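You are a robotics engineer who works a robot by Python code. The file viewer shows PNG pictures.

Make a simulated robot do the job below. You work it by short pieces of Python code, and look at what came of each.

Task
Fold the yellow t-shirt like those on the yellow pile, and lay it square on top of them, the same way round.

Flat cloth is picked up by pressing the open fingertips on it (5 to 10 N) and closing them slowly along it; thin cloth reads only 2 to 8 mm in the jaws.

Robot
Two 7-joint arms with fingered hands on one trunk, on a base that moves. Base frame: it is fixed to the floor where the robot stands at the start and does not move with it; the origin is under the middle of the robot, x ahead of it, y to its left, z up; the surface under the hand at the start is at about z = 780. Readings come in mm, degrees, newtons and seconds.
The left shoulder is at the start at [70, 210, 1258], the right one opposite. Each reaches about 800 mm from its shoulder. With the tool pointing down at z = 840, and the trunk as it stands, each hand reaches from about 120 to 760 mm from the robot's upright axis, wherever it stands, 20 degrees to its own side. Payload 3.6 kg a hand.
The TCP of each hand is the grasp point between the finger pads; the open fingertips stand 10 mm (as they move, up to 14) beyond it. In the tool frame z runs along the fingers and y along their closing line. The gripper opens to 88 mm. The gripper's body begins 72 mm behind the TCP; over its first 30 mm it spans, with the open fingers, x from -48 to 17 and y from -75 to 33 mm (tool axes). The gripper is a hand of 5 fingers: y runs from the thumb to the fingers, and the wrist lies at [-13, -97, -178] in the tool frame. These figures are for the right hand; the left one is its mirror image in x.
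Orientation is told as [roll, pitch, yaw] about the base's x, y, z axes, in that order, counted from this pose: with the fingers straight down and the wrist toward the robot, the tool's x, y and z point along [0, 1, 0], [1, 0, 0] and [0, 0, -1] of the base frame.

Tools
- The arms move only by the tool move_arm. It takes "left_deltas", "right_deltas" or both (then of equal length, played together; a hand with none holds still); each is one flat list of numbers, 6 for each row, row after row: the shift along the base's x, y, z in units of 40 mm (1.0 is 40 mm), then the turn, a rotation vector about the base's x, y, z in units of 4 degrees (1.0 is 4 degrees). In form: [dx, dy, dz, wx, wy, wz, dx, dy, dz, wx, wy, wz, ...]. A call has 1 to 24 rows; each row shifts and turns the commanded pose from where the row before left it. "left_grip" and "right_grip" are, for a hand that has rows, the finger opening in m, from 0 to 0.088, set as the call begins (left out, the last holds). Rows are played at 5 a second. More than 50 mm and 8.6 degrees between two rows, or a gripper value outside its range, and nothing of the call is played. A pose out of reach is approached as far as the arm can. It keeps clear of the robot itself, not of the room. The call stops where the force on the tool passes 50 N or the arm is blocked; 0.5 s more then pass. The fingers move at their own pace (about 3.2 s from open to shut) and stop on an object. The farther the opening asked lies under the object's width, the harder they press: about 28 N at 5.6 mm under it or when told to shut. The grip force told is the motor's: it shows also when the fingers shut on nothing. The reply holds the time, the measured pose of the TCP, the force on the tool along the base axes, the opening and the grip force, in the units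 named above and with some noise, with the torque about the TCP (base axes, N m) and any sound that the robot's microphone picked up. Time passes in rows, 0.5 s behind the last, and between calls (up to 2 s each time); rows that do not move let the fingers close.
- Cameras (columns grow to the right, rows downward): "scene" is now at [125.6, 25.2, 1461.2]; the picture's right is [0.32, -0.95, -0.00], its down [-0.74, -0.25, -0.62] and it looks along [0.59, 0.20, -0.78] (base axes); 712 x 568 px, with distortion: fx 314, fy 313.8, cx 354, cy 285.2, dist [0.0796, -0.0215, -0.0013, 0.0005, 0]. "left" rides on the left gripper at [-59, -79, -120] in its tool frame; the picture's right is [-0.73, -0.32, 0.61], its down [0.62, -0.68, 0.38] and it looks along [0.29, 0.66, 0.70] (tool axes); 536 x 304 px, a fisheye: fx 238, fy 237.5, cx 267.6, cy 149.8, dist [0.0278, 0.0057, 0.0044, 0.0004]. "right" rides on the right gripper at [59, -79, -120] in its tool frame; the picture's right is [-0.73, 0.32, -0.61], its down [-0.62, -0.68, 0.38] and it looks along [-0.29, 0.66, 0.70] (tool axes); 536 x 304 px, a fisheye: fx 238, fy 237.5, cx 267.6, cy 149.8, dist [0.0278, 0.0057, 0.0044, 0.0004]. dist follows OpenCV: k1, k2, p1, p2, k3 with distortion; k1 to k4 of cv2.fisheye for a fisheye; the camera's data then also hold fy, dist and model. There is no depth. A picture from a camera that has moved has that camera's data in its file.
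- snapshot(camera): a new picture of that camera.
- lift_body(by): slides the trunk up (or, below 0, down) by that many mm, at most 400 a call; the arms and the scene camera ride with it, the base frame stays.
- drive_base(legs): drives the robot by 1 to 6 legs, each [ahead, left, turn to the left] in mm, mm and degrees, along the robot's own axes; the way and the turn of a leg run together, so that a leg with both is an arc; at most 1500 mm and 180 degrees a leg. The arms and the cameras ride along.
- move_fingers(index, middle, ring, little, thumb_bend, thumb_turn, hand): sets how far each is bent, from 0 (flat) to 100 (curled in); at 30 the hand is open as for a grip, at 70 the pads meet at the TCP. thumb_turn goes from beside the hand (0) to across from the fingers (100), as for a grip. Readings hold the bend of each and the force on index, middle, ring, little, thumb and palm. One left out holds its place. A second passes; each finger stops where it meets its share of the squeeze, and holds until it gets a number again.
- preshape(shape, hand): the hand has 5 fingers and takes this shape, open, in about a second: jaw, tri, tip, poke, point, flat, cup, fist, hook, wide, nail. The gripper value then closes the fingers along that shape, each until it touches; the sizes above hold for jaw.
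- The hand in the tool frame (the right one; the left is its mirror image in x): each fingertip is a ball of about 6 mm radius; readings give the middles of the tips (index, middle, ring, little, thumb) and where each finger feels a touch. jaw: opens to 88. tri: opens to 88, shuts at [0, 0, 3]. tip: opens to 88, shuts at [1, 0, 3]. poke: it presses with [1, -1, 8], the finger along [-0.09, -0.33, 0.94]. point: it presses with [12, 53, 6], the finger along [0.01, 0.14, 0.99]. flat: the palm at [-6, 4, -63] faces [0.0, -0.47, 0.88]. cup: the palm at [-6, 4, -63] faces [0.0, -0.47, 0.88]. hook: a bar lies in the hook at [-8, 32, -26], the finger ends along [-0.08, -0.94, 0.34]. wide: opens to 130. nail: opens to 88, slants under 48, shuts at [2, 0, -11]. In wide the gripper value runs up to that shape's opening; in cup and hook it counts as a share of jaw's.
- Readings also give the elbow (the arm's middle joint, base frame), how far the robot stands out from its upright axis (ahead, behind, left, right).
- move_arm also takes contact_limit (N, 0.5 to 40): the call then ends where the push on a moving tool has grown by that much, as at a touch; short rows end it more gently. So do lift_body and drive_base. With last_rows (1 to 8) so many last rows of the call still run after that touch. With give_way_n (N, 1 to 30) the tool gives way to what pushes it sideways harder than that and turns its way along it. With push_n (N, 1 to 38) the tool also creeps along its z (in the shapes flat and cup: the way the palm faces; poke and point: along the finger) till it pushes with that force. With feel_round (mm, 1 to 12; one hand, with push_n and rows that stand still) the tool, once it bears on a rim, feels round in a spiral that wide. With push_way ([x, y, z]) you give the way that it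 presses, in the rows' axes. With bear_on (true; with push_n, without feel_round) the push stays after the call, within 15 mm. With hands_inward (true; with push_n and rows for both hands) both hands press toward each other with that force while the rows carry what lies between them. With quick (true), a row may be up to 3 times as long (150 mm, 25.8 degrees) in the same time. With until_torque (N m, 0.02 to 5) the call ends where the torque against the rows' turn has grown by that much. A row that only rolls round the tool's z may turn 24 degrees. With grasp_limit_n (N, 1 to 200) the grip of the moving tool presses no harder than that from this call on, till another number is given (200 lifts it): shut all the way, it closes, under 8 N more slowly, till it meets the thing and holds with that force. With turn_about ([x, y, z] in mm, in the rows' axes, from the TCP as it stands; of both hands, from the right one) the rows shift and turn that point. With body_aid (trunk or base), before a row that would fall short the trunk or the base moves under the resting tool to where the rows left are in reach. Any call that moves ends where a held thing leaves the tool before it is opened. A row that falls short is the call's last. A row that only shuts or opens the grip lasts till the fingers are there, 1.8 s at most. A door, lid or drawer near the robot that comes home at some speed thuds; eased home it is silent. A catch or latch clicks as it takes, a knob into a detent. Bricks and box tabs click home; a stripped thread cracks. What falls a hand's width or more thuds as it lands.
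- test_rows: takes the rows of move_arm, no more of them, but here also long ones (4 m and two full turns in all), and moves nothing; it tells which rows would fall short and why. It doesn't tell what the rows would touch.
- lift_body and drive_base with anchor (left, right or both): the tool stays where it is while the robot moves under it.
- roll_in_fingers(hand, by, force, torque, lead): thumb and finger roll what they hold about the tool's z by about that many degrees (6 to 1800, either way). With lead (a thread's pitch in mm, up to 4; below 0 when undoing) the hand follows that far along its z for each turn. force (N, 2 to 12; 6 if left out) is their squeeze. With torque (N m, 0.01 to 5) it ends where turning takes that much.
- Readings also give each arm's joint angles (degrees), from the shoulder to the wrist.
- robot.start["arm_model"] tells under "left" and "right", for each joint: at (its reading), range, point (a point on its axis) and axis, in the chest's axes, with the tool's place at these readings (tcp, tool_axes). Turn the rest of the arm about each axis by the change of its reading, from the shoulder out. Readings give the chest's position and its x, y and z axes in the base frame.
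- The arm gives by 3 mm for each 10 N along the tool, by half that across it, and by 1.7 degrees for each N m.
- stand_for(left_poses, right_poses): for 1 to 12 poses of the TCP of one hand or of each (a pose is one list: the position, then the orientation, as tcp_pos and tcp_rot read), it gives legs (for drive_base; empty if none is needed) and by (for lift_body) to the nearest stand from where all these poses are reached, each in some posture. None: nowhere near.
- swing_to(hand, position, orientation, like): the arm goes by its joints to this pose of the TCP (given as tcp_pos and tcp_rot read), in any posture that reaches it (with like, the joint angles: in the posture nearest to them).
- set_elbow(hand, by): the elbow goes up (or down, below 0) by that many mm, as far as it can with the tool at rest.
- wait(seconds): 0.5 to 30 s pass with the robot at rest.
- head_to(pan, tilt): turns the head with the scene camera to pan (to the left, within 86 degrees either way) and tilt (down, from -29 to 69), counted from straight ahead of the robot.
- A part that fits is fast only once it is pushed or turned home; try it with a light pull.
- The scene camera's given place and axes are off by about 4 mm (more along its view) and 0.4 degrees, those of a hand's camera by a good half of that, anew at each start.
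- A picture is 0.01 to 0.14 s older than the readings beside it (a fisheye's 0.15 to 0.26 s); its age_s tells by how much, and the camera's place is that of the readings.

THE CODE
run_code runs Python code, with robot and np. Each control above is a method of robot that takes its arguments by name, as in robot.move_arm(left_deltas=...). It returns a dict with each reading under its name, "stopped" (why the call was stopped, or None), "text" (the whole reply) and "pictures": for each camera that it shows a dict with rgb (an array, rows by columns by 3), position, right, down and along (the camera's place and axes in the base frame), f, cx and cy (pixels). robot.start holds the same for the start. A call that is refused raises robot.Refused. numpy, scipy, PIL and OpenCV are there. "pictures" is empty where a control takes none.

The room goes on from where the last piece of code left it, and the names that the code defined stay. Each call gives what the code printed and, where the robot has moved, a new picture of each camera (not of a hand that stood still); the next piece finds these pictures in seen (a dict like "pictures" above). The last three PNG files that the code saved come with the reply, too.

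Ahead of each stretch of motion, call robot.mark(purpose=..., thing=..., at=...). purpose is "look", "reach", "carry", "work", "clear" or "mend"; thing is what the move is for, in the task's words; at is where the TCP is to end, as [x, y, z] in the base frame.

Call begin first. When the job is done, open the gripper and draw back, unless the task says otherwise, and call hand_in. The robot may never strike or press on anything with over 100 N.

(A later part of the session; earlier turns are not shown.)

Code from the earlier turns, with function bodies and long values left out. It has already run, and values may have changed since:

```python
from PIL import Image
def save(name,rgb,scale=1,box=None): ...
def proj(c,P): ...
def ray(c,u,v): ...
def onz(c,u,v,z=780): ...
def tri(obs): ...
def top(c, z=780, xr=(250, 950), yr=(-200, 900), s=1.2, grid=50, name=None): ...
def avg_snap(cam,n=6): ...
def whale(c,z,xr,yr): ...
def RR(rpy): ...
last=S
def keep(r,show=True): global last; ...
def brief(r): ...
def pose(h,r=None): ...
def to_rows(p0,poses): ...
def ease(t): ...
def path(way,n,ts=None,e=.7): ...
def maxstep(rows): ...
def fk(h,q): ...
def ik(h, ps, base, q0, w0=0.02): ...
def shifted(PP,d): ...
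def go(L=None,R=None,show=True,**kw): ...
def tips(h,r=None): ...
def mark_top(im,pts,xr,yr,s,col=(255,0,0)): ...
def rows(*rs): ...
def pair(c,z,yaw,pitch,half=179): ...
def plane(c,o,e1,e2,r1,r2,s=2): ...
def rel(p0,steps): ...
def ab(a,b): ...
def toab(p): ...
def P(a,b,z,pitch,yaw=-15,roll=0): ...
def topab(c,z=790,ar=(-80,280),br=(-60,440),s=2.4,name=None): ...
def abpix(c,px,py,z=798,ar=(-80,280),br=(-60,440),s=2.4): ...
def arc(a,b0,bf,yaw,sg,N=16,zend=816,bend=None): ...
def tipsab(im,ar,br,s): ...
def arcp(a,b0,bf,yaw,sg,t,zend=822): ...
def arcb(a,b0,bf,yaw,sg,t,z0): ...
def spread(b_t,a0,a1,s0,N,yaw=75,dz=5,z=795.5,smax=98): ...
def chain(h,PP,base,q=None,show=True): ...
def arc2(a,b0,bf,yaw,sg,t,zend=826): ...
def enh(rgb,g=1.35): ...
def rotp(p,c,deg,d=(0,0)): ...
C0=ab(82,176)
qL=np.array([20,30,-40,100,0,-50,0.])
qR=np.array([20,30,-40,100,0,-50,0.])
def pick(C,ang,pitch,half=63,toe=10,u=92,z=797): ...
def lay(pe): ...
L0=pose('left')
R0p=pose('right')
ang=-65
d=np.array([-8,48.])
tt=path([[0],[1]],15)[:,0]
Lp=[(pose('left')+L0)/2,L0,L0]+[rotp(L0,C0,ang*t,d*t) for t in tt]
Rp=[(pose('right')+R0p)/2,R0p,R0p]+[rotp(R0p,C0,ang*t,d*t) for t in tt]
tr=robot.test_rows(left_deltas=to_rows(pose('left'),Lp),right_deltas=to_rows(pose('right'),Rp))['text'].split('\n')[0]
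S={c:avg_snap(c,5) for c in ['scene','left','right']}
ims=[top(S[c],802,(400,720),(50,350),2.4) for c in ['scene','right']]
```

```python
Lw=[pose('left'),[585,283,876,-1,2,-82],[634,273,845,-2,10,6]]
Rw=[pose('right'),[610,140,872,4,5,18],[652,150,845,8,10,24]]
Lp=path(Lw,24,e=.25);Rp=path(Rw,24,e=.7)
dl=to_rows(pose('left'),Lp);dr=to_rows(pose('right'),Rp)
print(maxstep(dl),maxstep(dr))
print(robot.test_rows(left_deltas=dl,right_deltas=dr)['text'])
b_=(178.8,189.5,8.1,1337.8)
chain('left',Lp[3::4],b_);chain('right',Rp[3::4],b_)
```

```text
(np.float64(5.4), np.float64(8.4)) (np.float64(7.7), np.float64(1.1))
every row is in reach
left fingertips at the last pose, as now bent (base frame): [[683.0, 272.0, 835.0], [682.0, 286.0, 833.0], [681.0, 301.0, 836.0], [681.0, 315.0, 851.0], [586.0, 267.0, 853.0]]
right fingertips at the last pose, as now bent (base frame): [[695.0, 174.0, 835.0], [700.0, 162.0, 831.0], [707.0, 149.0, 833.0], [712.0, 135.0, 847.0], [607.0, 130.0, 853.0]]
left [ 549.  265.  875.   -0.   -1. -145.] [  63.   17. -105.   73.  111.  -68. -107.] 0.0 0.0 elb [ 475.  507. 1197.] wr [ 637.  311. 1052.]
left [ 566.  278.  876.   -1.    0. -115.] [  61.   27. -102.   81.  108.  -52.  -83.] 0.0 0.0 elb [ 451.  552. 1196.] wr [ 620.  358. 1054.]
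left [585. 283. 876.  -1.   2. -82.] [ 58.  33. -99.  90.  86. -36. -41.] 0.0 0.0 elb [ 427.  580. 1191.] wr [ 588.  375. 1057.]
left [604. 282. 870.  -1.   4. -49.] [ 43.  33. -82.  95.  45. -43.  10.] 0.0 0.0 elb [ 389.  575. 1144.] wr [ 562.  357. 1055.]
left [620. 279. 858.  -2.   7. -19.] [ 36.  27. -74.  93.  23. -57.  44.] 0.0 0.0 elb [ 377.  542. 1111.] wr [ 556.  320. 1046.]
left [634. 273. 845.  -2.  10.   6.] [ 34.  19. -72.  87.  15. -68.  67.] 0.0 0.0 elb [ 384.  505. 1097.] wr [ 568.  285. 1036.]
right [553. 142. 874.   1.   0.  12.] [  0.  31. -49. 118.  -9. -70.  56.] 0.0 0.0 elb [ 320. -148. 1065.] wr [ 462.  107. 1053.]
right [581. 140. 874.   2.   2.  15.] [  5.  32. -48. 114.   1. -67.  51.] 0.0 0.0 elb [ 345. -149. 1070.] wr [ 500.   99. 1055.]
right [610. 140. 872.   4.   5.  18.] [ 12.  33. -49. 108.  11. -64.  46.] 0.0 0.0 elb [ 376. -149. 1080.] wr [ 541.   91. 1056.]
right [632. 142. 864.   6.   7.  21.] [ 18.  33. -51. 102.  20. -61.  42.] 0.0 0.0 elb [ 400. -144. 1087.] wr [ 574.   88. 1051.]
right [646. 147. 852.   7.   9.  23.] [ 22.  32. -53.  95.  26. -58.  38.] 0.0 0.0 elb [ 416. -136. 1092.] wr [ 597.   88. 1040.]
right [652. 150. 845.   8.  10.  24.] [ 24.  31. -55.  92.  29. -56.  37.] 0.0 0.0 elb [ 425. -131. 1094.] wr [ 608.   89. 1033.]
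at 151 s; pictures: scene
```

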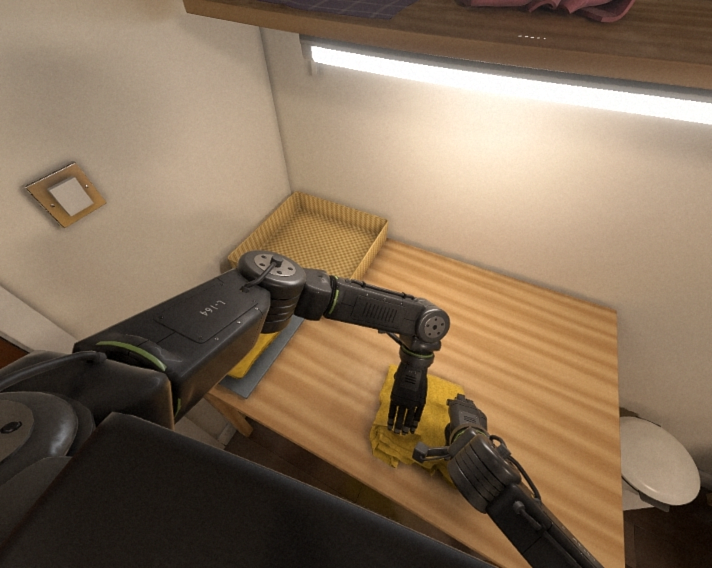

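```python
robot.mark(purpose='reach',thing='yellow t-shirt',at=[652,150,795])
r=go(Lp,Rp,left_grip=0.032,right_grip=0.032)
S={c:avg_snap(c,5) for c in ['scene','left','right']}
xr=(420,720);yr=(60,340)
ims=[mark_top(top(S[c],797,xr,yr,1.9),np.r_[tips('left'),tips('right')],xr,yr,1.9) for c in ['scene','left','right']]
Image.fromarray(np.hstack(ims)).save('t.png')
save('r.png',enh(S['right']['rgb'],1.3),2);save('l.png',enh(S['left']['rgb'],1.3),2)
```

```text
t 156.2 stopped: None base [178.8, 189.5, 8.1] chest [183.7, 189.5, 1338.3]
  left [634.5, 272.8, 845.2] [-2.0, 10.1, 5.9] F [0.1, -0.3, -0.2] open 31.8 gf 0.0 ff [0.0, 0.1, 0.1, 0.1, 0.0, 0.0] elb [410.0, 518.0, 1122.0] q [42.5, 20.9, -83.4, 86.9, 19.7, -66.5, 75.5]
  right [651.7, 150.2, 845.4] [8.3, 9.9, 23.9] F [-0.2, 0.4, 0.5] open 31.1 gf 0.0 ff [0.0, 0.0, 0.0, 0.0, 0.1, 0.1] elb [413.0, -126.0, 1086.0] q [20.8, 30.1, -50.0, 92.5, 27.6, -57.2, 33.5]
at 156 s; pictures: scene, right, left, t.png, r.png, l.png
```

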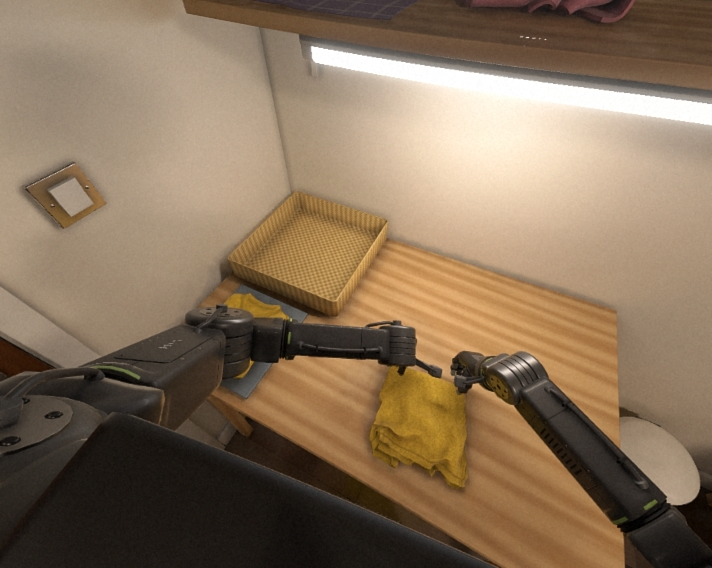

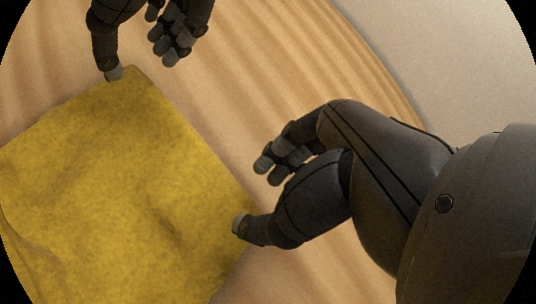

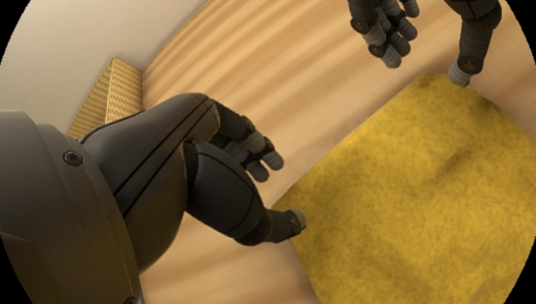

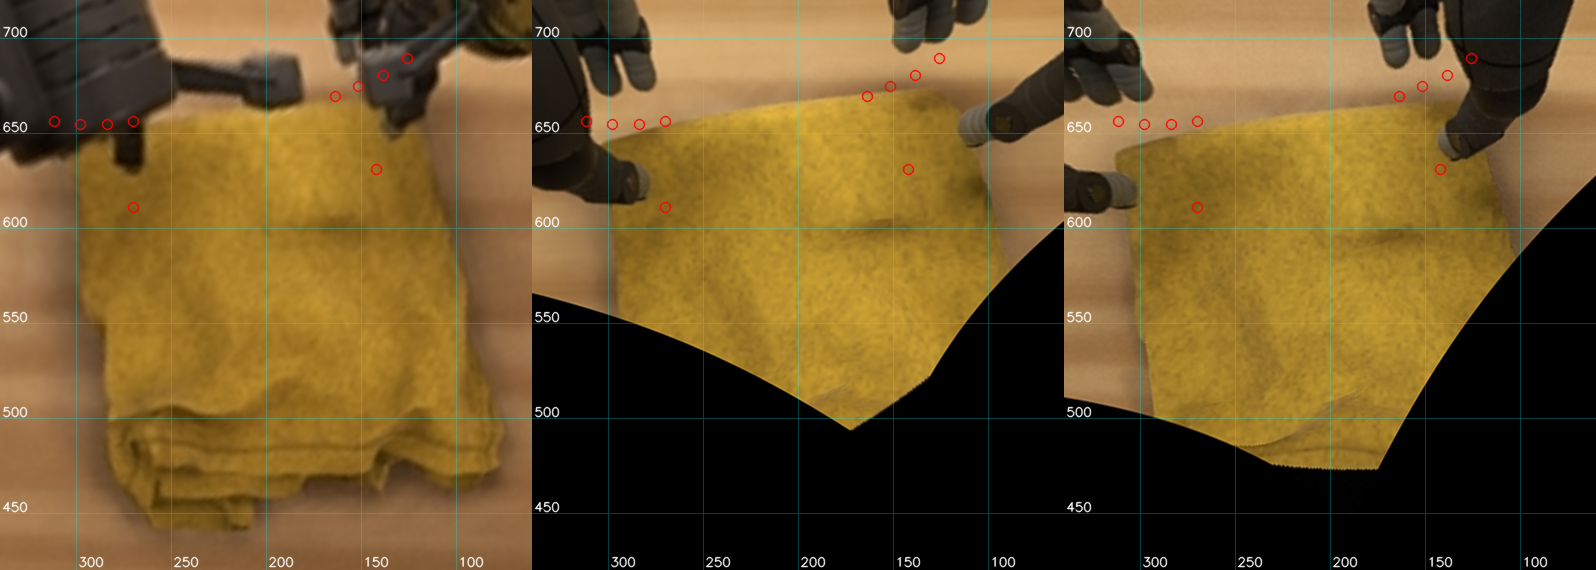

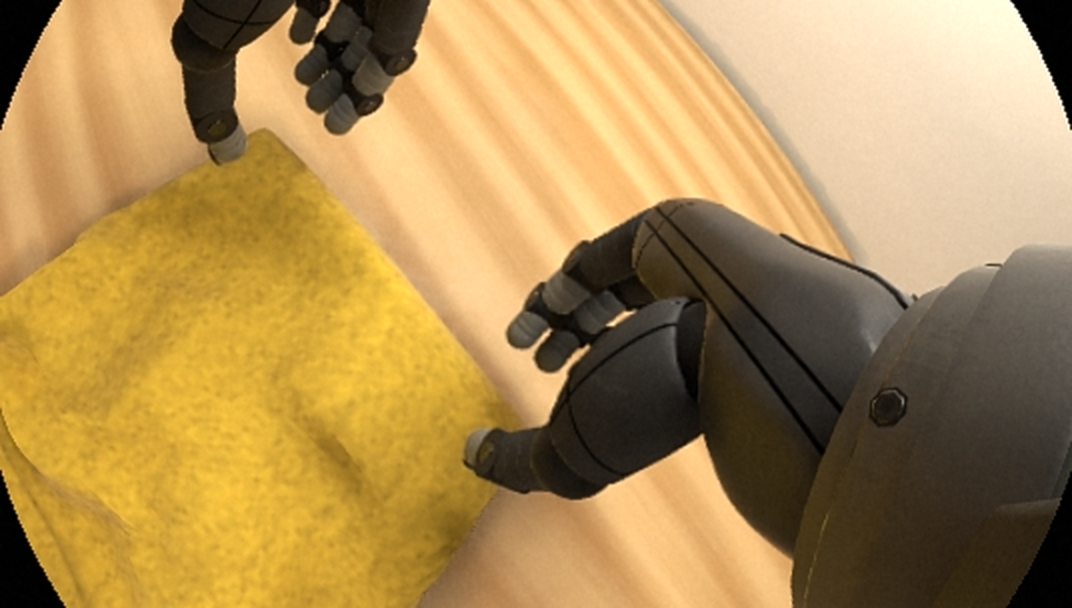

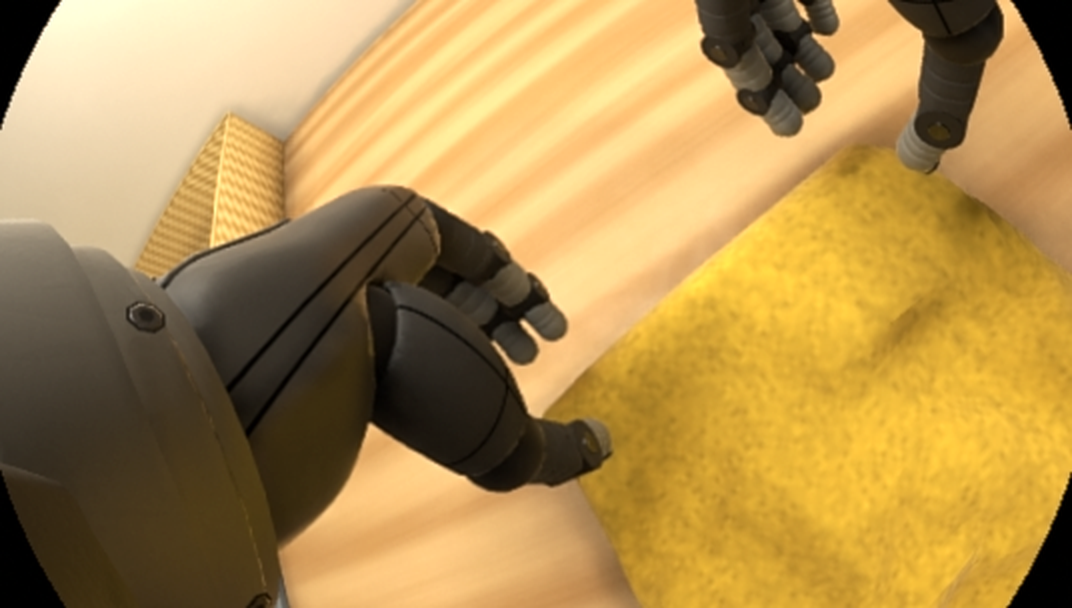

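```python
Lp=path([pose('left'),[640,274.5,822,-2,12,6],[640,274.5,797,-2,13,6]],6)
Rp=path([pose('right'),[658,154,822,8,12,24],[658,154,797,8,13,24]],6)
r=go(Lp,Rp,show=False)
r=keep(robot.move_arm(left_deltas=rows(*[[0]*6]*6),right_deltas=rows(*[[0]*6]*6),push_n=6))
for h in ['left','right']: print(h,tips(h).round(1).tolist())
S={c:avg_snap(c,4) for c in ['left','right']}
save('r.png',enh(S['right']['rgb'],1.3),2);save('l.png',enh(S['left']['rgb'],1.3),2)
```

```text
t 159.6 stopped: None base [178.8, 189.6, 8.1] chest [182.7, 190.1, 1338.3]
  left [639.7, 274.9, 794.1] [-2.2, 12.8, 6.1] F [1.2, 0.4, 4.9] open 30.0 gf 0.0 ff [2.0, 1.7, 0.0, 0.0, 0.0, 0.0] elb [408.0, 492.0, 1109.0] q [40.1, 16.0, -83.2, 72.7, 21.2, -57.8, 71.8]
  right [658.0, 154.5, 794.7] [7.8, 12.7, 24.2] F [0.1, 0.5, 5.7] open 32.2 gf 0.0 ff [0.0, 3.0, 0.8, 0.0, 0.0, 0.1] elb [420.0, -96.0, 1079.0] q [22.6, 24.4, -51.9, 78.2, 28.9, -51.4, 28.6]
left [[659.9, 272.3, 786.6], [659.3, 285.6, 785.4], [659.5, 300.0, 787.7], [661.4, 313.5, 797.0], [618.5, 272.6, 796.0]]
right [[675.4, 167.9, 787.4], [679.7, 155.0, 786.4], [686.4, 142.5, 787.4], [695.6, 130.3, 794.6], [637.3, 145.9, 796.2]]
at 160 s; pictures: scene, right, left, r.png, l.png
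```

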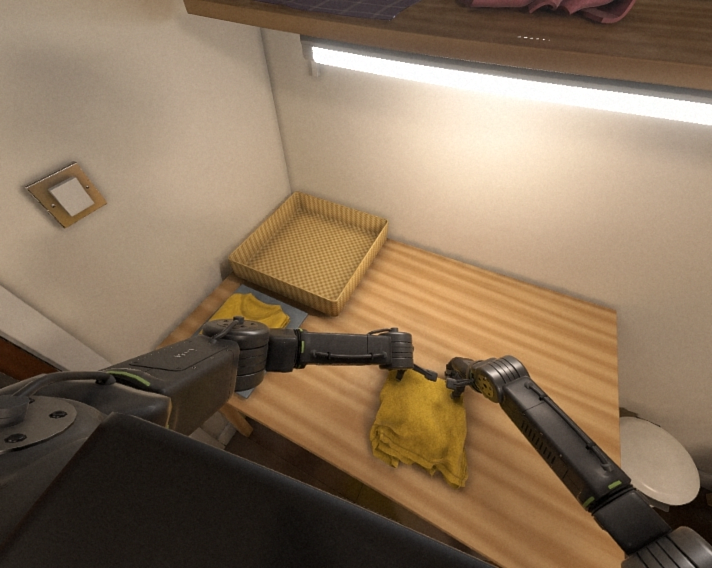

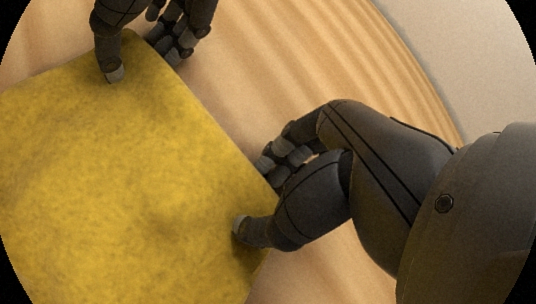

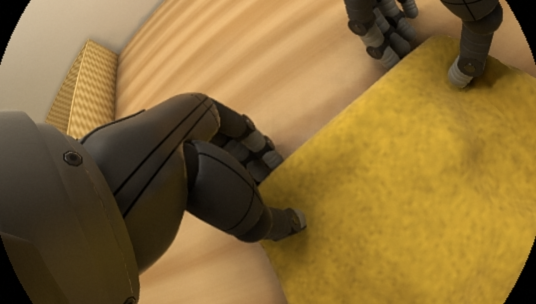

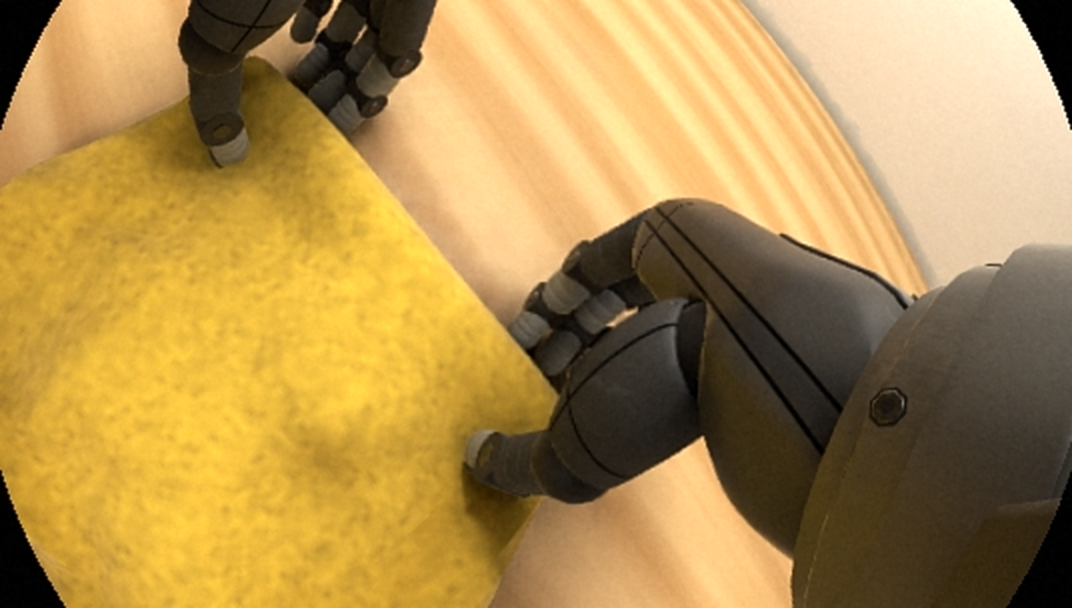

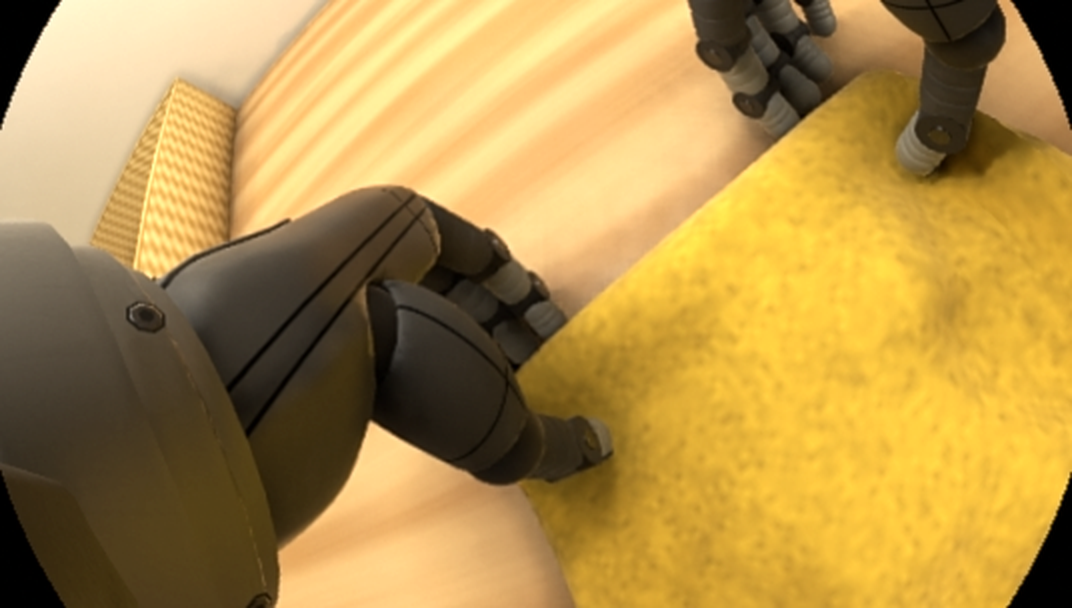

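```python
pl=pose('left');pr=pose('right')
Lp=[];Rp=[]
for i in range(1,9):
    t=min(i/5,1)
    a=pl.copy();a[:2]-=12*t*np.array([np.cos(np.radians(7)),np.sin(np.radians(7))]);a[4]+=8*t;a[2]-=1*t;Lp.append(a)
    a=pr.copy();a[:2]-=12*t*np.array([np.cos(np.radians(18)),np.sin(np.radians(18))]);a[4]+=8*t;a[2]-=1*t;Rp.append(a)
robot.mark(purpose='reach',thing='yellow t-shirt',at=[float(v) for v in Rp[-1][:3]])
r=go(Lp,Rp,left_grip=0,right_grip=0,push_n=5,grasp_limit_n=15)
for h in ['left','right']: print(h,tips(h).round(1).tolist(),last[h+'_fingertips'])
S={c:avg_snap(c,4) for c in ['left','right']}
save('r.png',enh(S['right']['rgb'],1.3),2);save('l.png',enh(S['left']['rgb'],1.3),2)
```

```text
t 161.9 stopped: None base [178.8, 189.5, 8.1] chest [183.2, 189.5, 1338.4]
  left [627.4, 272.7, 792.9] [-2.0, 21.1, 6.2] F [-0.7, -0.8, 3.1] open 0.0 gf 15.1 ff [0.0, 0.1, 0.1, 0.1, 0.0, 0.1] elb [415.0, 485.0, 1112.0] q [41.2, 14.5, -81.9, 69.7, 31.7, -60.8, 64.9]
  right [645.6, 150.3, 793.8] [7.6, 21.1, 24.0] F [-0.1, -0.5, 3.5] open 0.0 gf 14.4 ff [0.0, 0.0, 0.0, 0.0, 0.0, 0.0] elb [432.0, -86.0, 1082.0] q [25.2, 22.9, -52.7, 75.7, 33.7, -59.6, 27.1]
left [[630.0, 264.3, 788.0], [627.2, 281.1, 788.4], [623.4, 295.9, 791.0], [626.7, 308.7, 800.9], [613.4, 269.7, 793.7]] [[-8.5, 3.3, 4.3], [8.5, 2.3, 3.6], [23.6, -0.7, 1.5], [35.5, 0.1, -9.9], [-1.3, -13.6, 4.4]]
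right [[647.0, 159.0, 789.1], [650.9, 144.4, 786.6], [654.0, 128.3, 789.7], [663.4, 117.2, 798.3], [634.6, 147.2, 794.2]] [[7.0, 6.2, 3.6], [-8.3, 4.9, 4.8], [-23.9, 0.3, 1.1], [-36.5, 1.0, -10.1], [1.1, -10.7, 3.9]]
at 162 s; pictures: scene, right, left, r.png, l.png
```

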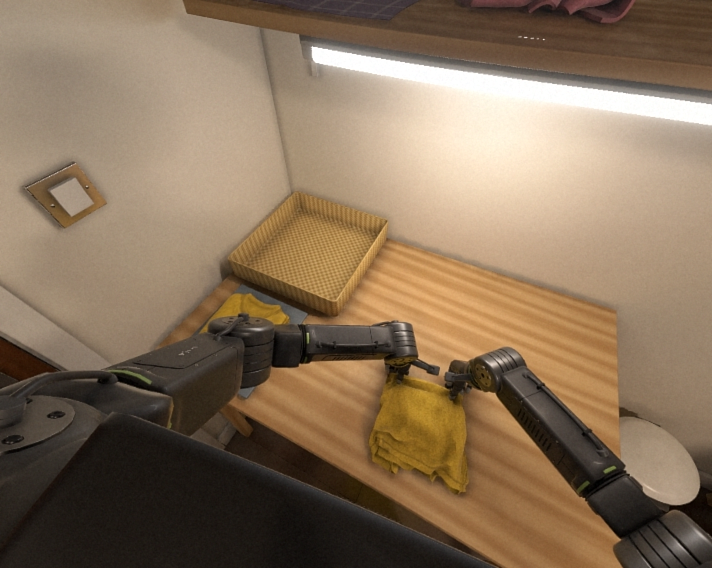

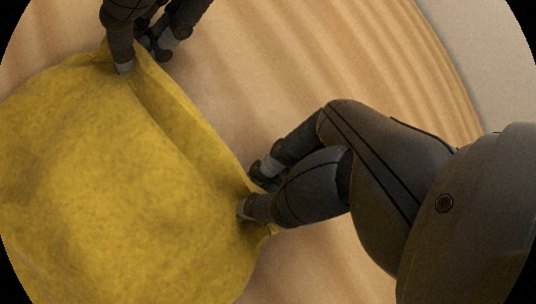

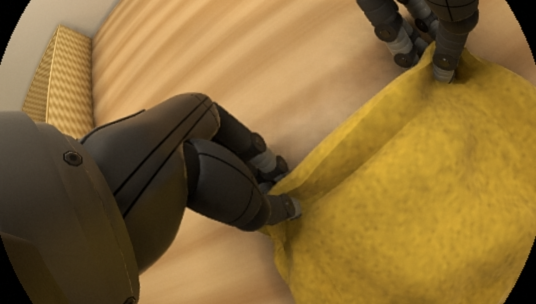

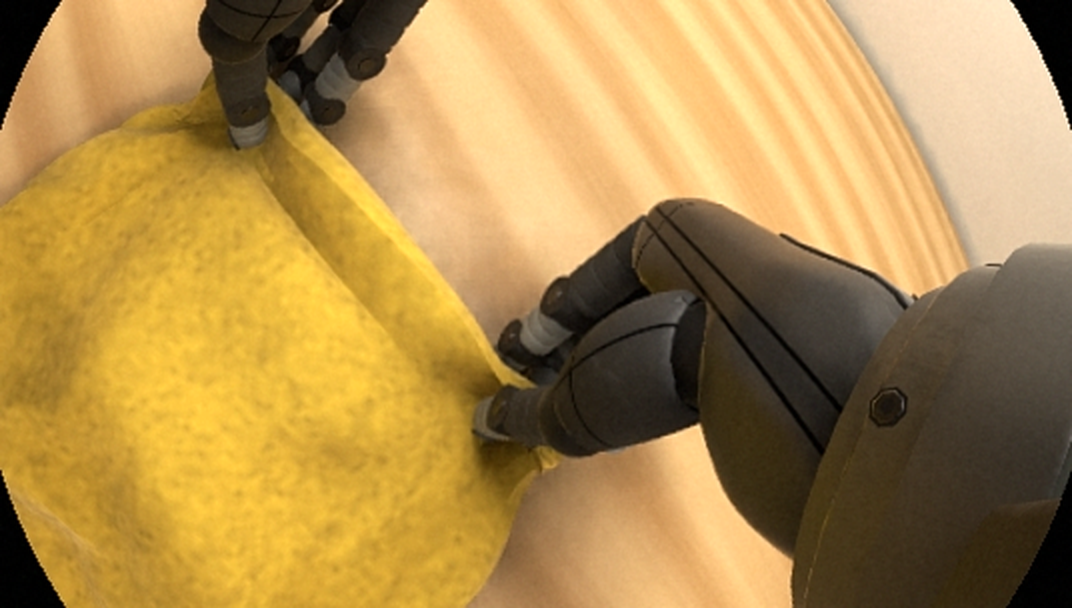

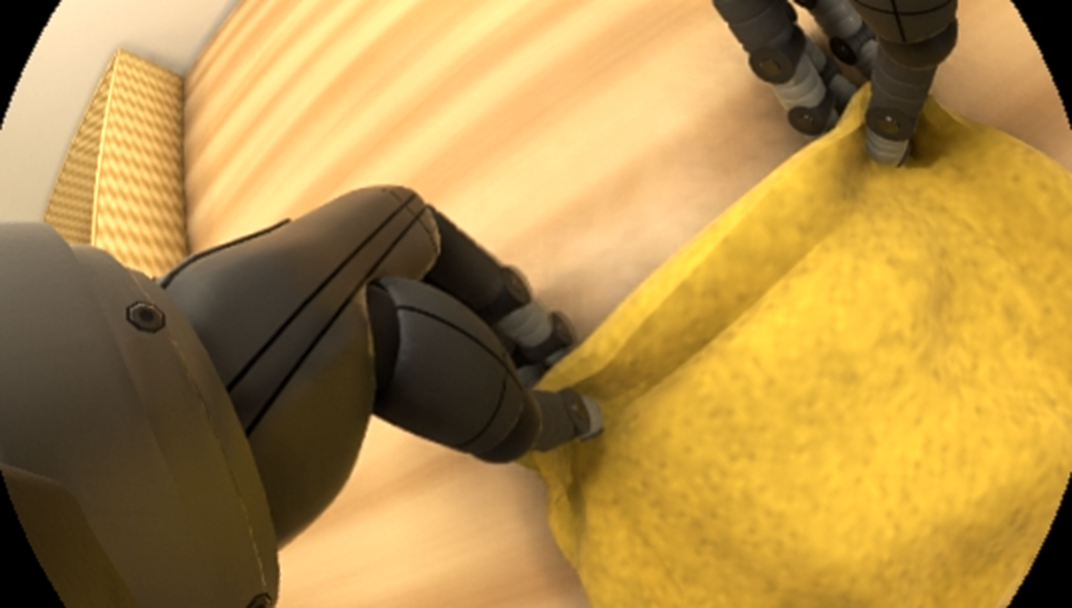

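```python
e9=np.array([np.cos(np.radians(9)),np.sin(np.radians(9))])
pl0=pose('left');pr0=pose('right')
def both(du,z,pitch):
    a=pl0.copy();b=pr0.copy()
    for q in (a,b): q[:2]+=du*e9;q[2]=z;q[4]=pitch
    return a,b
W=[both(0,793.5,21),both(-6,825,20),both(-25,880,16)]
Lp=path([pose('left')]+[w[0] for w in W[1:]],8);Rp=path([pose('right')]+[w[1] for w in W[1:]],8)
robot.mark(purpose='carry',thing='yellow t-shirt',at=[447,626,845])
r=go(Lp,Rp)
S={c:avg_snap(c,4) for c in ['left','right','scene']}
save('r.png',enh(S['right']['rgb'],1.3),2);save('l.png',enh(S['left']['rgb'],1.3),2);save('s.png',S['scene']['rgb'],5,(340,340,500,500))
```

```text
t 164.3 stopped: None base [178.8, 189.5, 8.1] chest [183.7, 189.7, 1337.4]
  left [602.6, 269.1, 879.3] [-2.1, 15.8, 6.2] F [-0.5, -1.4, -0.7] open 0.0 gf 15.6 ff [0.1, 0.0, 0.0, 0.0, 0.0, 0.0] elb [408.0, 532.0, 1127.0] q [43.1, 23.7, -81.1, 96.9, 26.4, -75.7, 74.6]
  right [620.7, 146.4, 878.8] [7.6, 16.1, 23.9] F [-0.9, 1.8, 0.0] open 0.0 gf 14.9 ff [0.0, 0.0, 0.0, 0.1, 0.0, 0.0] elb [413.0, -136.0, 1091.0] q [21.0, 32.2, -49.4, 102.1, 30.4, -70.1, 36.4]
at 164 s; pictures: scene, right, left, r.png, l.png, s.png
```

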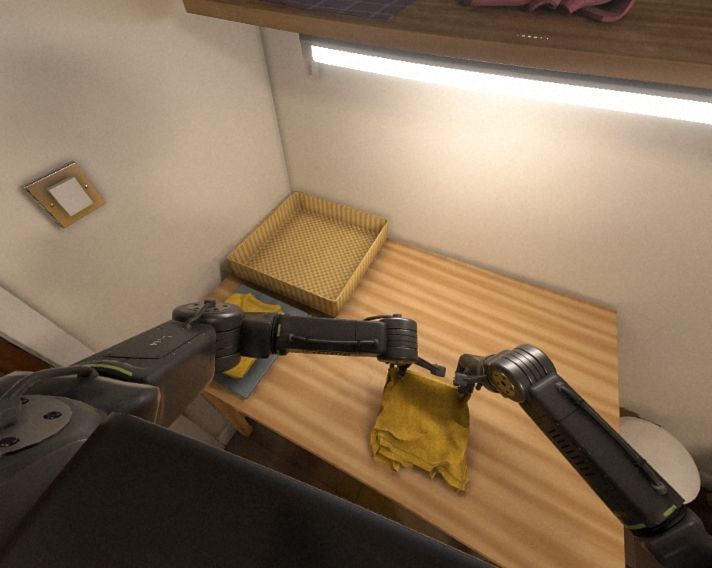

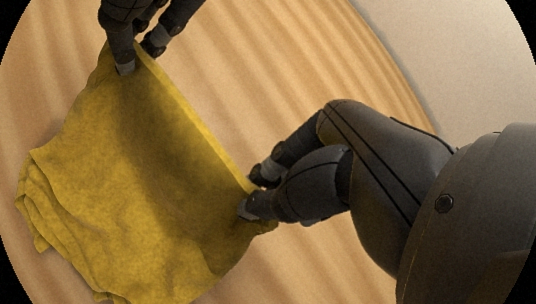

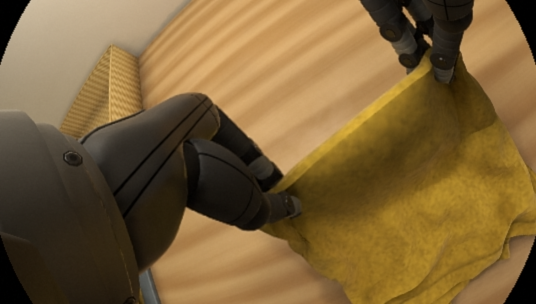

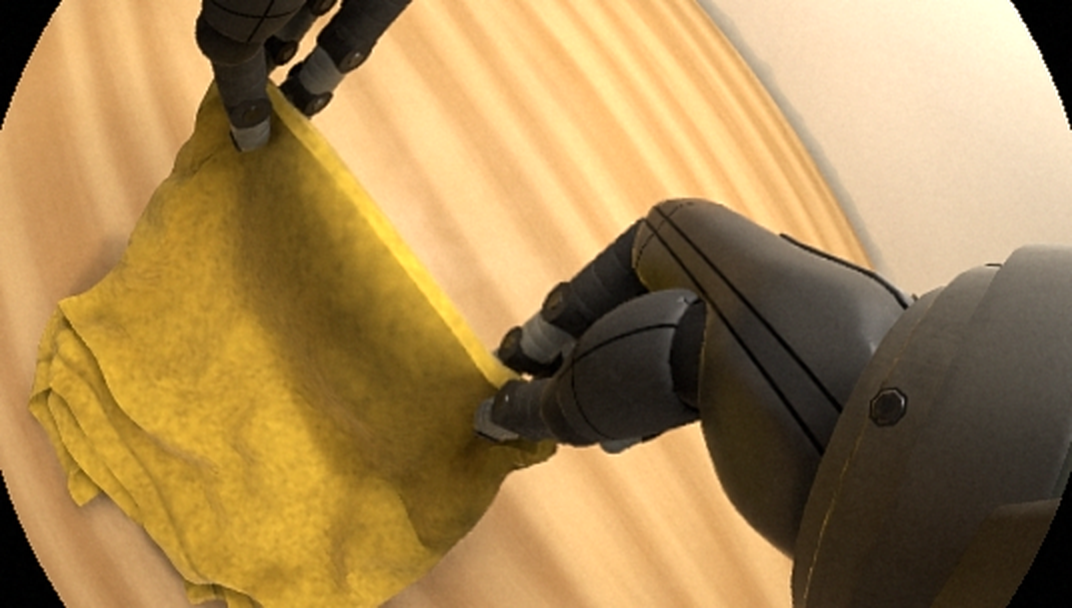

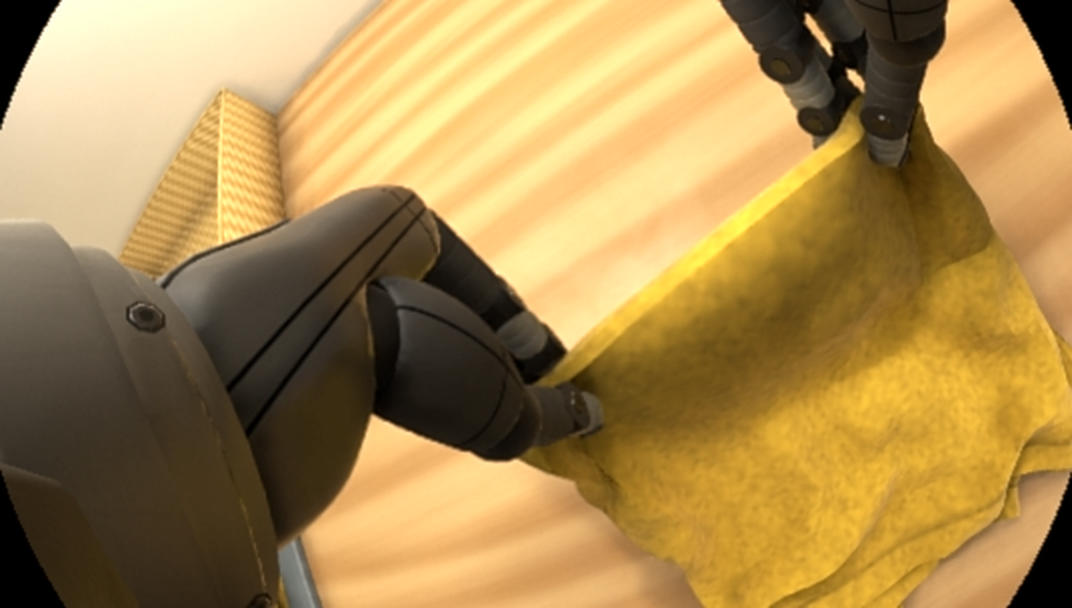

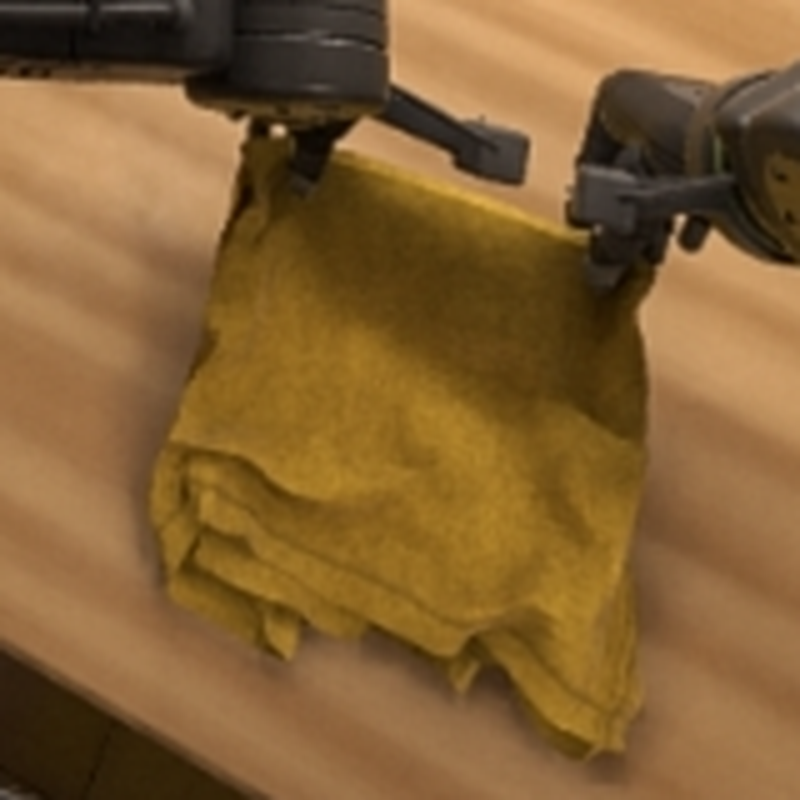

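```python
def both(du,z,pitch,dn=0):
    a=pl0.copy();b=pr0.copy()
    for q in (a,b): q[:2]+=du*e9;q[2]=z;q[4]=pitch
    s=np.array([-e9[1],e9[0]]);a[:2]-=dn*s;b[:2]+=dn*s
    return a,b
W=[both(-52,950,5,.6),both(-58,1015,-8,.8),both(-40,1072,-18,.8)]
Lp=path([pose('left')]+[w[0] for w in W],14);Rp=path([pose('right')]+[w[1] for w in W],14)
dl=to_rows(pose('left'),Lp);dr=to_rows(pose('right'),Rp)
print(maxstep(dl),maxstep(dr))
print(robot.test_rows(left_deltas=dl,right_deltas=dr)['text'].split('\n')[0])
b_=(178.8,189.5,8.1,1337.8)
q1=chain('left',Lp[1::3],b_);q2=chain('right',Rp[1::3],b_)
# shelf front edge from the two scene pictures
c=S['scene']
for u,v in [(186,12),(400,50),(700,90)]:
    d=ray(c,u,v);p=np.array(c['position']);print(d.round(2),[(p+d*(x-p[0])/d[0]).round() for x in (750,850)])
```

```text
(np.float64(19.9), np.float64(4.0)) (np.float64(19.9), np.float64(4.0))
every row is in reach
left [594. 267. 896.  -2.  13.   6.] [ 51.  26. -91. 102.  28. -75.  84.] 0.0 0.0 elb [ 428.  543. 1156.] wr [ 540.  281. 1091.]
left [577. 264. 944.  -2.   6.   6.] [  64.   27. -104.  115.   26.  -80.  100.] 0.0 0.0 elb [ 456.  554. 1206.] wr [ 498.  274. 1131.]
left [ 571.  263. 1003.   -2.   -6.    6.] [  93.   15. -130.  127.   28.  -80.  132.] 0.0 0.0 elb [ 513.  503. 1336.] wr [ 456.  269. 1170.]
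left [ 577.  264. 1049.   -2.  -14.    6.] [ 110.    2. -139.  133.   31.  -80.  150.] 0.0 0.0 elb [ 515.  437. 1423.] wr [ 439.  268. 1197.]
left [ 588.  266. 1072.   -2.  -18.    6.] [ 115.   -1. -141.  134.   31.  -80.  154.] 0.0 0.0 elb [ 507.  423. 1450.] wr [ 440.  268. 1211.]
right [612. 145. 896.   8.  14.  24.] [ 24.  37. -55. 107.  30. -68.  43.] 0.0 0.0 elb [ 423. -156. 1107.] wr [ 579.   91. 1088.]
right [595. 143. 944.   8.   6.  24.] [ 24.  44. -57. 121.  25. -68.  52.] 0.0 0.0 elb [ 418. -189. 1128.] wr [ 538.   78. 1128.]
right [ 589.  142. 1003.    8.   -6.   24.] [ 23.  50. -57. 134.  16. -67.  58.] 0.0 0.0 elb [ 409. -214. 1146.] wr [ 500.   63. 1167.]
right [ 595.  143. 1049.    8.  -14.   24.] [ 24.  53. -55. 140.  11. -66.  62.] 0.0 0.0 elb [ 409. -226. 1159.] wr [ 485.   55. 1194.]
right [ 606.  145. 1072.    8.  -18.   24.] [ 26.  54. -55. 141.  10. -65.  63.] 0.0 0.0 elb [ 415. -228. 1166.] wr [ 487.   52. 1208.]
[ 0.65  0.73 -0.2 ] [array([ 750.,  737., 1406.]), array([ 850.,  849., 1376.])]
[ 0.91  0.33 -0.27] [array([ 750.,  393., 1407.]), array([ 850.,  429., 1377.])]
[ 0.92 -0.28 -0.27] [array([ 750.,   93., 1407.]), array([ 850.,   63., 1377.])]
at 164 s; pictures: scene
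```

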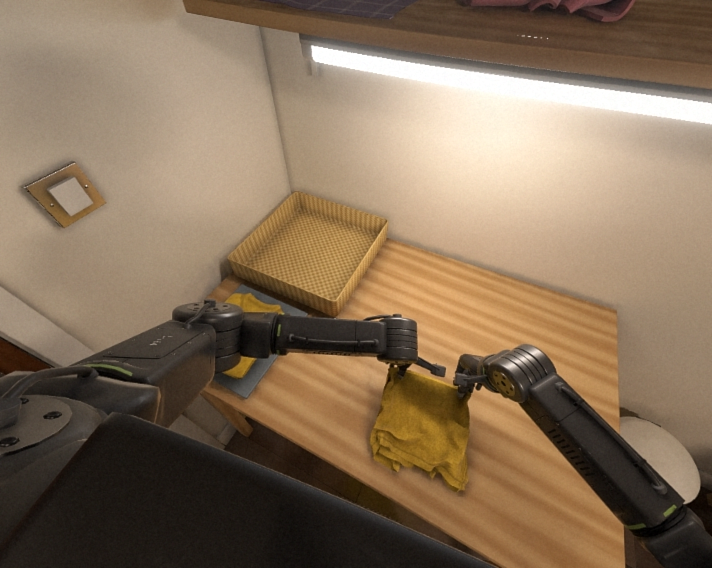

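```python
cen0=(pl0[:2]+pr0[:2])/2;print(cen0,np.linalg.norm(pl0[:2]-pr0[:2]),np.degrees(np.arctan2(*(pl0[:2]-pr0[:2])[::-1]))-90)
SP=123.0
def pair(x,y,z,pitch,ang,sp=SP):
    s=np.array([-np.sin(np.radians(ang)),np.cos(np.radians(ang))])
    c=np.array([x,y],float)
    return np.array([*(c+s*sp/2),z,-2,pitch,ang-2.3]),np.array([*(c-s*sp/2),z,7.7,pitch,ang+15.5])
def pairs(way,n,ts=None,e=.7,sp=SP):
    pp=[pair(*w,sp=sp) for w in path(way,n,ts,e)]
    return [p[0] for p in pp],[p[1] for p in pp]
cur=[*((pose('left')[:2]+pose('right')[:2])/2),879,16,8.4];print(cur)
for way in [[cur,[600,208,950,-6,8],[610,215,1015,-22,0],[640,230,1070,-30,-19]],
            [cur,[610,210,950,-8,7],[635,225,1015,-24,-4],[670,250,1070,-30,-19]]]:
    Lp,Rp=pairs(way,16)
    dl=to_rows(pose('left'),Lp);dr=to_rows(pose('right'),Rp)
    print(maxstep(dl),maxstep(dr))
    print(robot.test_rows(left_deltas=dl,right_deltas=dr)['text'].split('\n')[0])
    q1=chain('left',Lp[3::3],b_);q2=chain('right',Rp[3::3],b_)
```

```text
[636.5 211.5] 123.74570699624289 8.457503245000396
[np.float64(611.6500000000001), np.float64(207.75), 879, 16, 8.4]
(np.float64(18.1), np.float64(5.0)) (np.float64(17.4), np.float64(5.0))
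every row is in reach
left [594. 269. 918.  -2.   3.   6.] [ 48.  28. -90. 110.  15. -79.  88.] 0.0 0.0 elb [ 415.  552. 1149.] wr [ 506.  278. 1100.]
left [593. 270. 966.  -2. -10.   5.] [  84.   17. -131.  120.   16.  -80.  128.] 0.0 0.0 elb [ 505.  514. 1291.] wr [ 465.  278. 1123.]
left [ 610.  277. 1016.   -2.  -22.   -2.] [ 102.    7. -146.  126.    8.  -80.  146.] 0.4 0.3 elb [ 520.  469. 1376.] wr [ 456.  303. 1144.]
left [ 639.  284. 1052.   -2.  -28.  -13.] [  97.   27. -137.  127.   -8.  -70.  126.] 0.0 0.0 elb [ 484.  564. 1352.] wr [ 479.  341. 1163.]
left [ 660.  288. 1070.   -2.  -30.  -21.] [  93.   37. -128.  124.  -13.  -54.  115.] 0.0 0.0 elb [ 453.  608. 1334.] wr [ 506.  368. 1175.]
right [612. 147. 918.   8.   3.  24.] [ 16.  38. -49. 115.  21. -64.  44.] 0.0 0.0 elb [ 393. -170. 1099.] wr [ 547.   79. 1098.]
right [609. 148. 966.   8. -10.  23.] [  9.  42. -46. 126.   7. -59.  50.] 0.0 0.0 elb [ 365. -191. 1103.] wr [ 506.   65. 1120.]
right [ 610.  154. 1016.    8.  -22.   15.] [  2.  37. -42. 134. -11. -62.  55.] 0.0 0.0 elb [ 335. -176. 1083.] wr [ 470.   77. 1141.]
right [ 615.  163. 1052.    8.  -28.    4.] [ -3.  22. -38. 136. -27. -69.  51.] 0.0 0.0 elb [ 300. -109. 1047.] wr [ 451.  114. 1161.]
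right [ 620.  172. 1070.    8.  -30.   -4.] [ -8.   7. -35. 135. -40. -70.  43.] 0.0 0.0 elb [ 265.  -35. 1031.] wr [ 447.  146. 1173.]
(np.float64(21.4), np.float64(5.5)) (np.float64(18.1), np.float64(5.5))
every row is in reach
left [602. 269. 918.  -2.   2.   6.] [ 47.  28. -89. 109.  13. -78.  86.] 0.0 0.0 elb [ 412.  551. 1146.] wr [ 510.  279. 1098.]
left [606. 273. 966.  -2. -13.   3.] [ 30.  29. -72. 119.  -9. -80.  73.] 0.0 0.0 elb [ 350.  549. 1098.] wr [ 472.  284. 1118.]
left [ 640.  287. 1016.   -2.  -24.   -6.] [ 32.  36. -69. 122. -11. -67.  68.] 0.0 0.0 elb [ 346.  582. 1119.] wr [ 482.  323. 1138.]
left [ 671.  300. 1052.   -2.  -29.  -16.] [ 38.  42. -68. 121.  -3. -52.  64.] 0.0 0.0 elb [ 355.  611. 1152.] wr [ 512.  364. 1160.]
left [ 690.  308. 1070.   -2.  -30.  -21.] [ 44.  45. -68. 119.   5. -43.  60.] 0.0 0.0 elb [ 363.  625. 1175.] wr [ 536.  388. 1175.]
right [619. 148. 918.   8.   2.  23.] [ 16.  38. -49. 114.  20. -63.  43.] 0.0 0.0 elb [ 392. -168. 1098.] wr [ 550.   78. 1095.]
right [618. 151. 966.   8. -13.  21.] [  8.  40. -44. 125.   4. -58.  50.] 0.0 0.0 elb [ 360. -183. 1095.] wr [ 508.   69. 1115.]
right [ 631.  164. 1016.    8.  -24.   11.] [  3.  31. -41. 130. -16. -63.  55.] 0.0 0.0 elb [ 335. -147. 1067.] wr [ 481.   97. 1135.]
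right [ 643.  180. 1052.    8.  -29.    2.] [  0.  16. -38. 130. -30. -69.  49.] 0.0 0.0 elb [ 313.  -75. 1038.] wr [ 475.  138. 1158.]
right [ 650.  192. 1070.    8.  -30.   -4.] [ -2.   4. -35. 129. -38. -69.  42.] 0.0 0.0 elb [ 293.  -12. 1030.] wr [ 477.  166. 1173.]
at 164 s; pictures: scene
```

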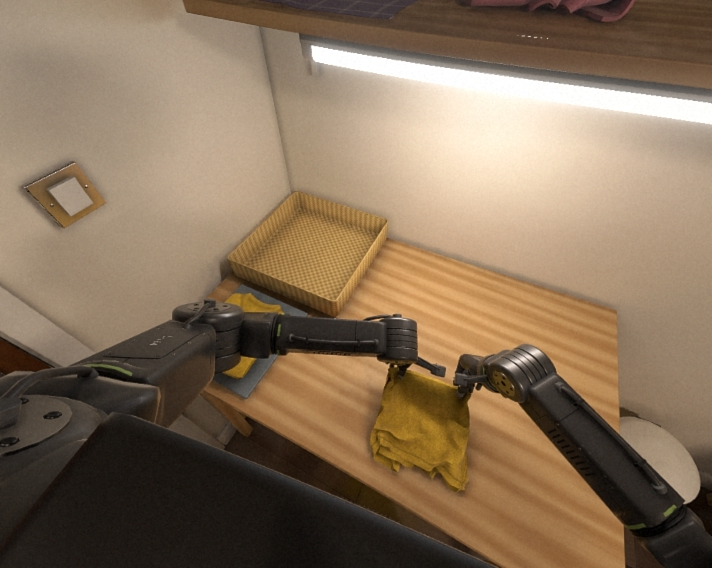

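```python
way=[cur,[625,210,950,-7,7],[665,222,1015,-21,-2],[718,240,1072,-27,-19]]
Lp,Rp=pairs(way,17,sp=122.6)
dl=to_rows(pose('left'),Lp);dr=to_rows(pose('right'),Rp)
print(maxstep(dl),maxstep(dr))
tr=robot.test_rows(left_deltas=dl,right_deltas=dr)['text'].split('\n')[0];print(tr)
q1=chain('left',Lp[1::3],b_);q2=chain('right',Rp[1::3],b_)
if tr.startswith('every'):
    r=go(Lp,Rp)
    S={c:avg_snap(c,4) for c in ['left','right','scene']}
    save('r.png',enh(S['right']['rgb'],1.3),2);save('l.png',enh(S['left']['rgb'],1.3),2);save('s.png',enh(S['scene']['rgb'],1.3),4,(300,220,520,440))
```

```text
(np.float64(21.4), np.float64(4.4)) (np.float64(18.3), np.float64(4.4))
every row is in reach
left [603. 268. 892.  -2.  11.   6.] [ 49.  25. -89. 101.  25. -74.  83.] 0.0 0.0 elb [ 423.  541. 1150.] wr [ 541.  281. 1085.]
left [611. 270. 928.  -2.  -1.   5.] [ 54.  28. -96. 109.  14. -77.  92.] 0.0 0.0 elb [ 431.  553. 1168.] wr [ 510.  279. 1104.]
left [631. 274. 975.  -2. -13.   3.] [ 56.  30. -96. 116.   2. -79.  93.] 0.0 0.0 elb [ 430.  567. 1180.] wr [ 496.  287. 1126.]
left [ 673.  285. 1021.   -2.  -22.   -6.] [ 60.  35. -94. 117.  -1. -68.  88.] 0.0 0.0 elb [ 426.  591. 1203.] wr [ 520.  318. 1150.]
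left [ 713.  293. 1055.   -2.  -26.  -15.] [ 65.  39. -92. 113.   3. -51.  81.] 0.0 0.0 elb [ 426.  608. 1230.] wr [ 559.  354. 1172.]
left [ 738.  298. 1072.   -2.  -27.  -21.] [ 69.  40. -93. 108.   8. -39.  76.] 0.0 0.0 elb [ 429.  613. 1248.] wr [ 589.  376. 1186.]
right [621. 147. 892.   8.  11.  24.] [ 22.  36. -53. 106.  28. -66.  41.] 0.0 0.0 elb [ 417. -153. 1102.] wr [ 580.   89. 1082.]
right [627. 148. 928.   8.  -1.  23.] [ 18.  40. -51. 115.  18. -60.  47.] 0.0 0.0 elb [ 401. -176. 1107.] wr [ 550.   76. 1101.]
right [642. 152. 975.   8. -13.  20.] [ 14.  41. -48. 122.   6. -58.  53.] 0.0 0.0 elb [ 386. -184. 1105.] wr [ 528.   71. 1123.]
right [ 666.  162. 1021.    8.  -22.   12.] [ 14.  35. -44. 125.  -7. -64.  57.] 0.0 0.0 elb [ 384. -157. 1087.] wr [ 523.   94. 1147.]
right [ 686.  174. 1055.    8.  -26.    3.] [ 12.  23. -40. 125. -18. -72.  54.] 0.0 0.0 elb [ 378.  -98. 1059.] wr [ 525.  129. 1170.]
right [ 698.  182. 1072.    8.  -27.   -4.] [  9.   9. -33. 123. -27. -74.  45.] 0.0 0.0 elb [ 357.  -31. 1040.] wr [ 531.  156. 1183.]
t 168.7 stopped: None base [178.8, 189.5, 8.1] chest [183.8, 190.7, 1337.8]
  left [738.3, 298.2, 1072.1] [-2.0, -26.9, -21.2] F [-0.5, -1.4, -0.7] open 0.0 gf 15.3 ff [0.0, 0.1, 0.0, 0.0, 0.0, 0.1] elb [425.0, 614.0, 1238.0] q [66.5, 40.2, -89.1, 108.3, 9.6, -40.7, 72.4]
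  right [698.7, 182.6, 1071.6] [7.5, -27.2, -2.9] F [0.9, 0.9, -1.2] open 0.0 gf 15.3 ff [0.1, 0.1, 0.1, 0.0, 0.0, 0.0] elb [376.0, -57.0, 1050.0] q [12.9, 14.8, -37.6, 123.4, -24.6, -76.9, 51.1]
at 169 s; pictures: scene, right, left, r.png, l.png, s.png
```

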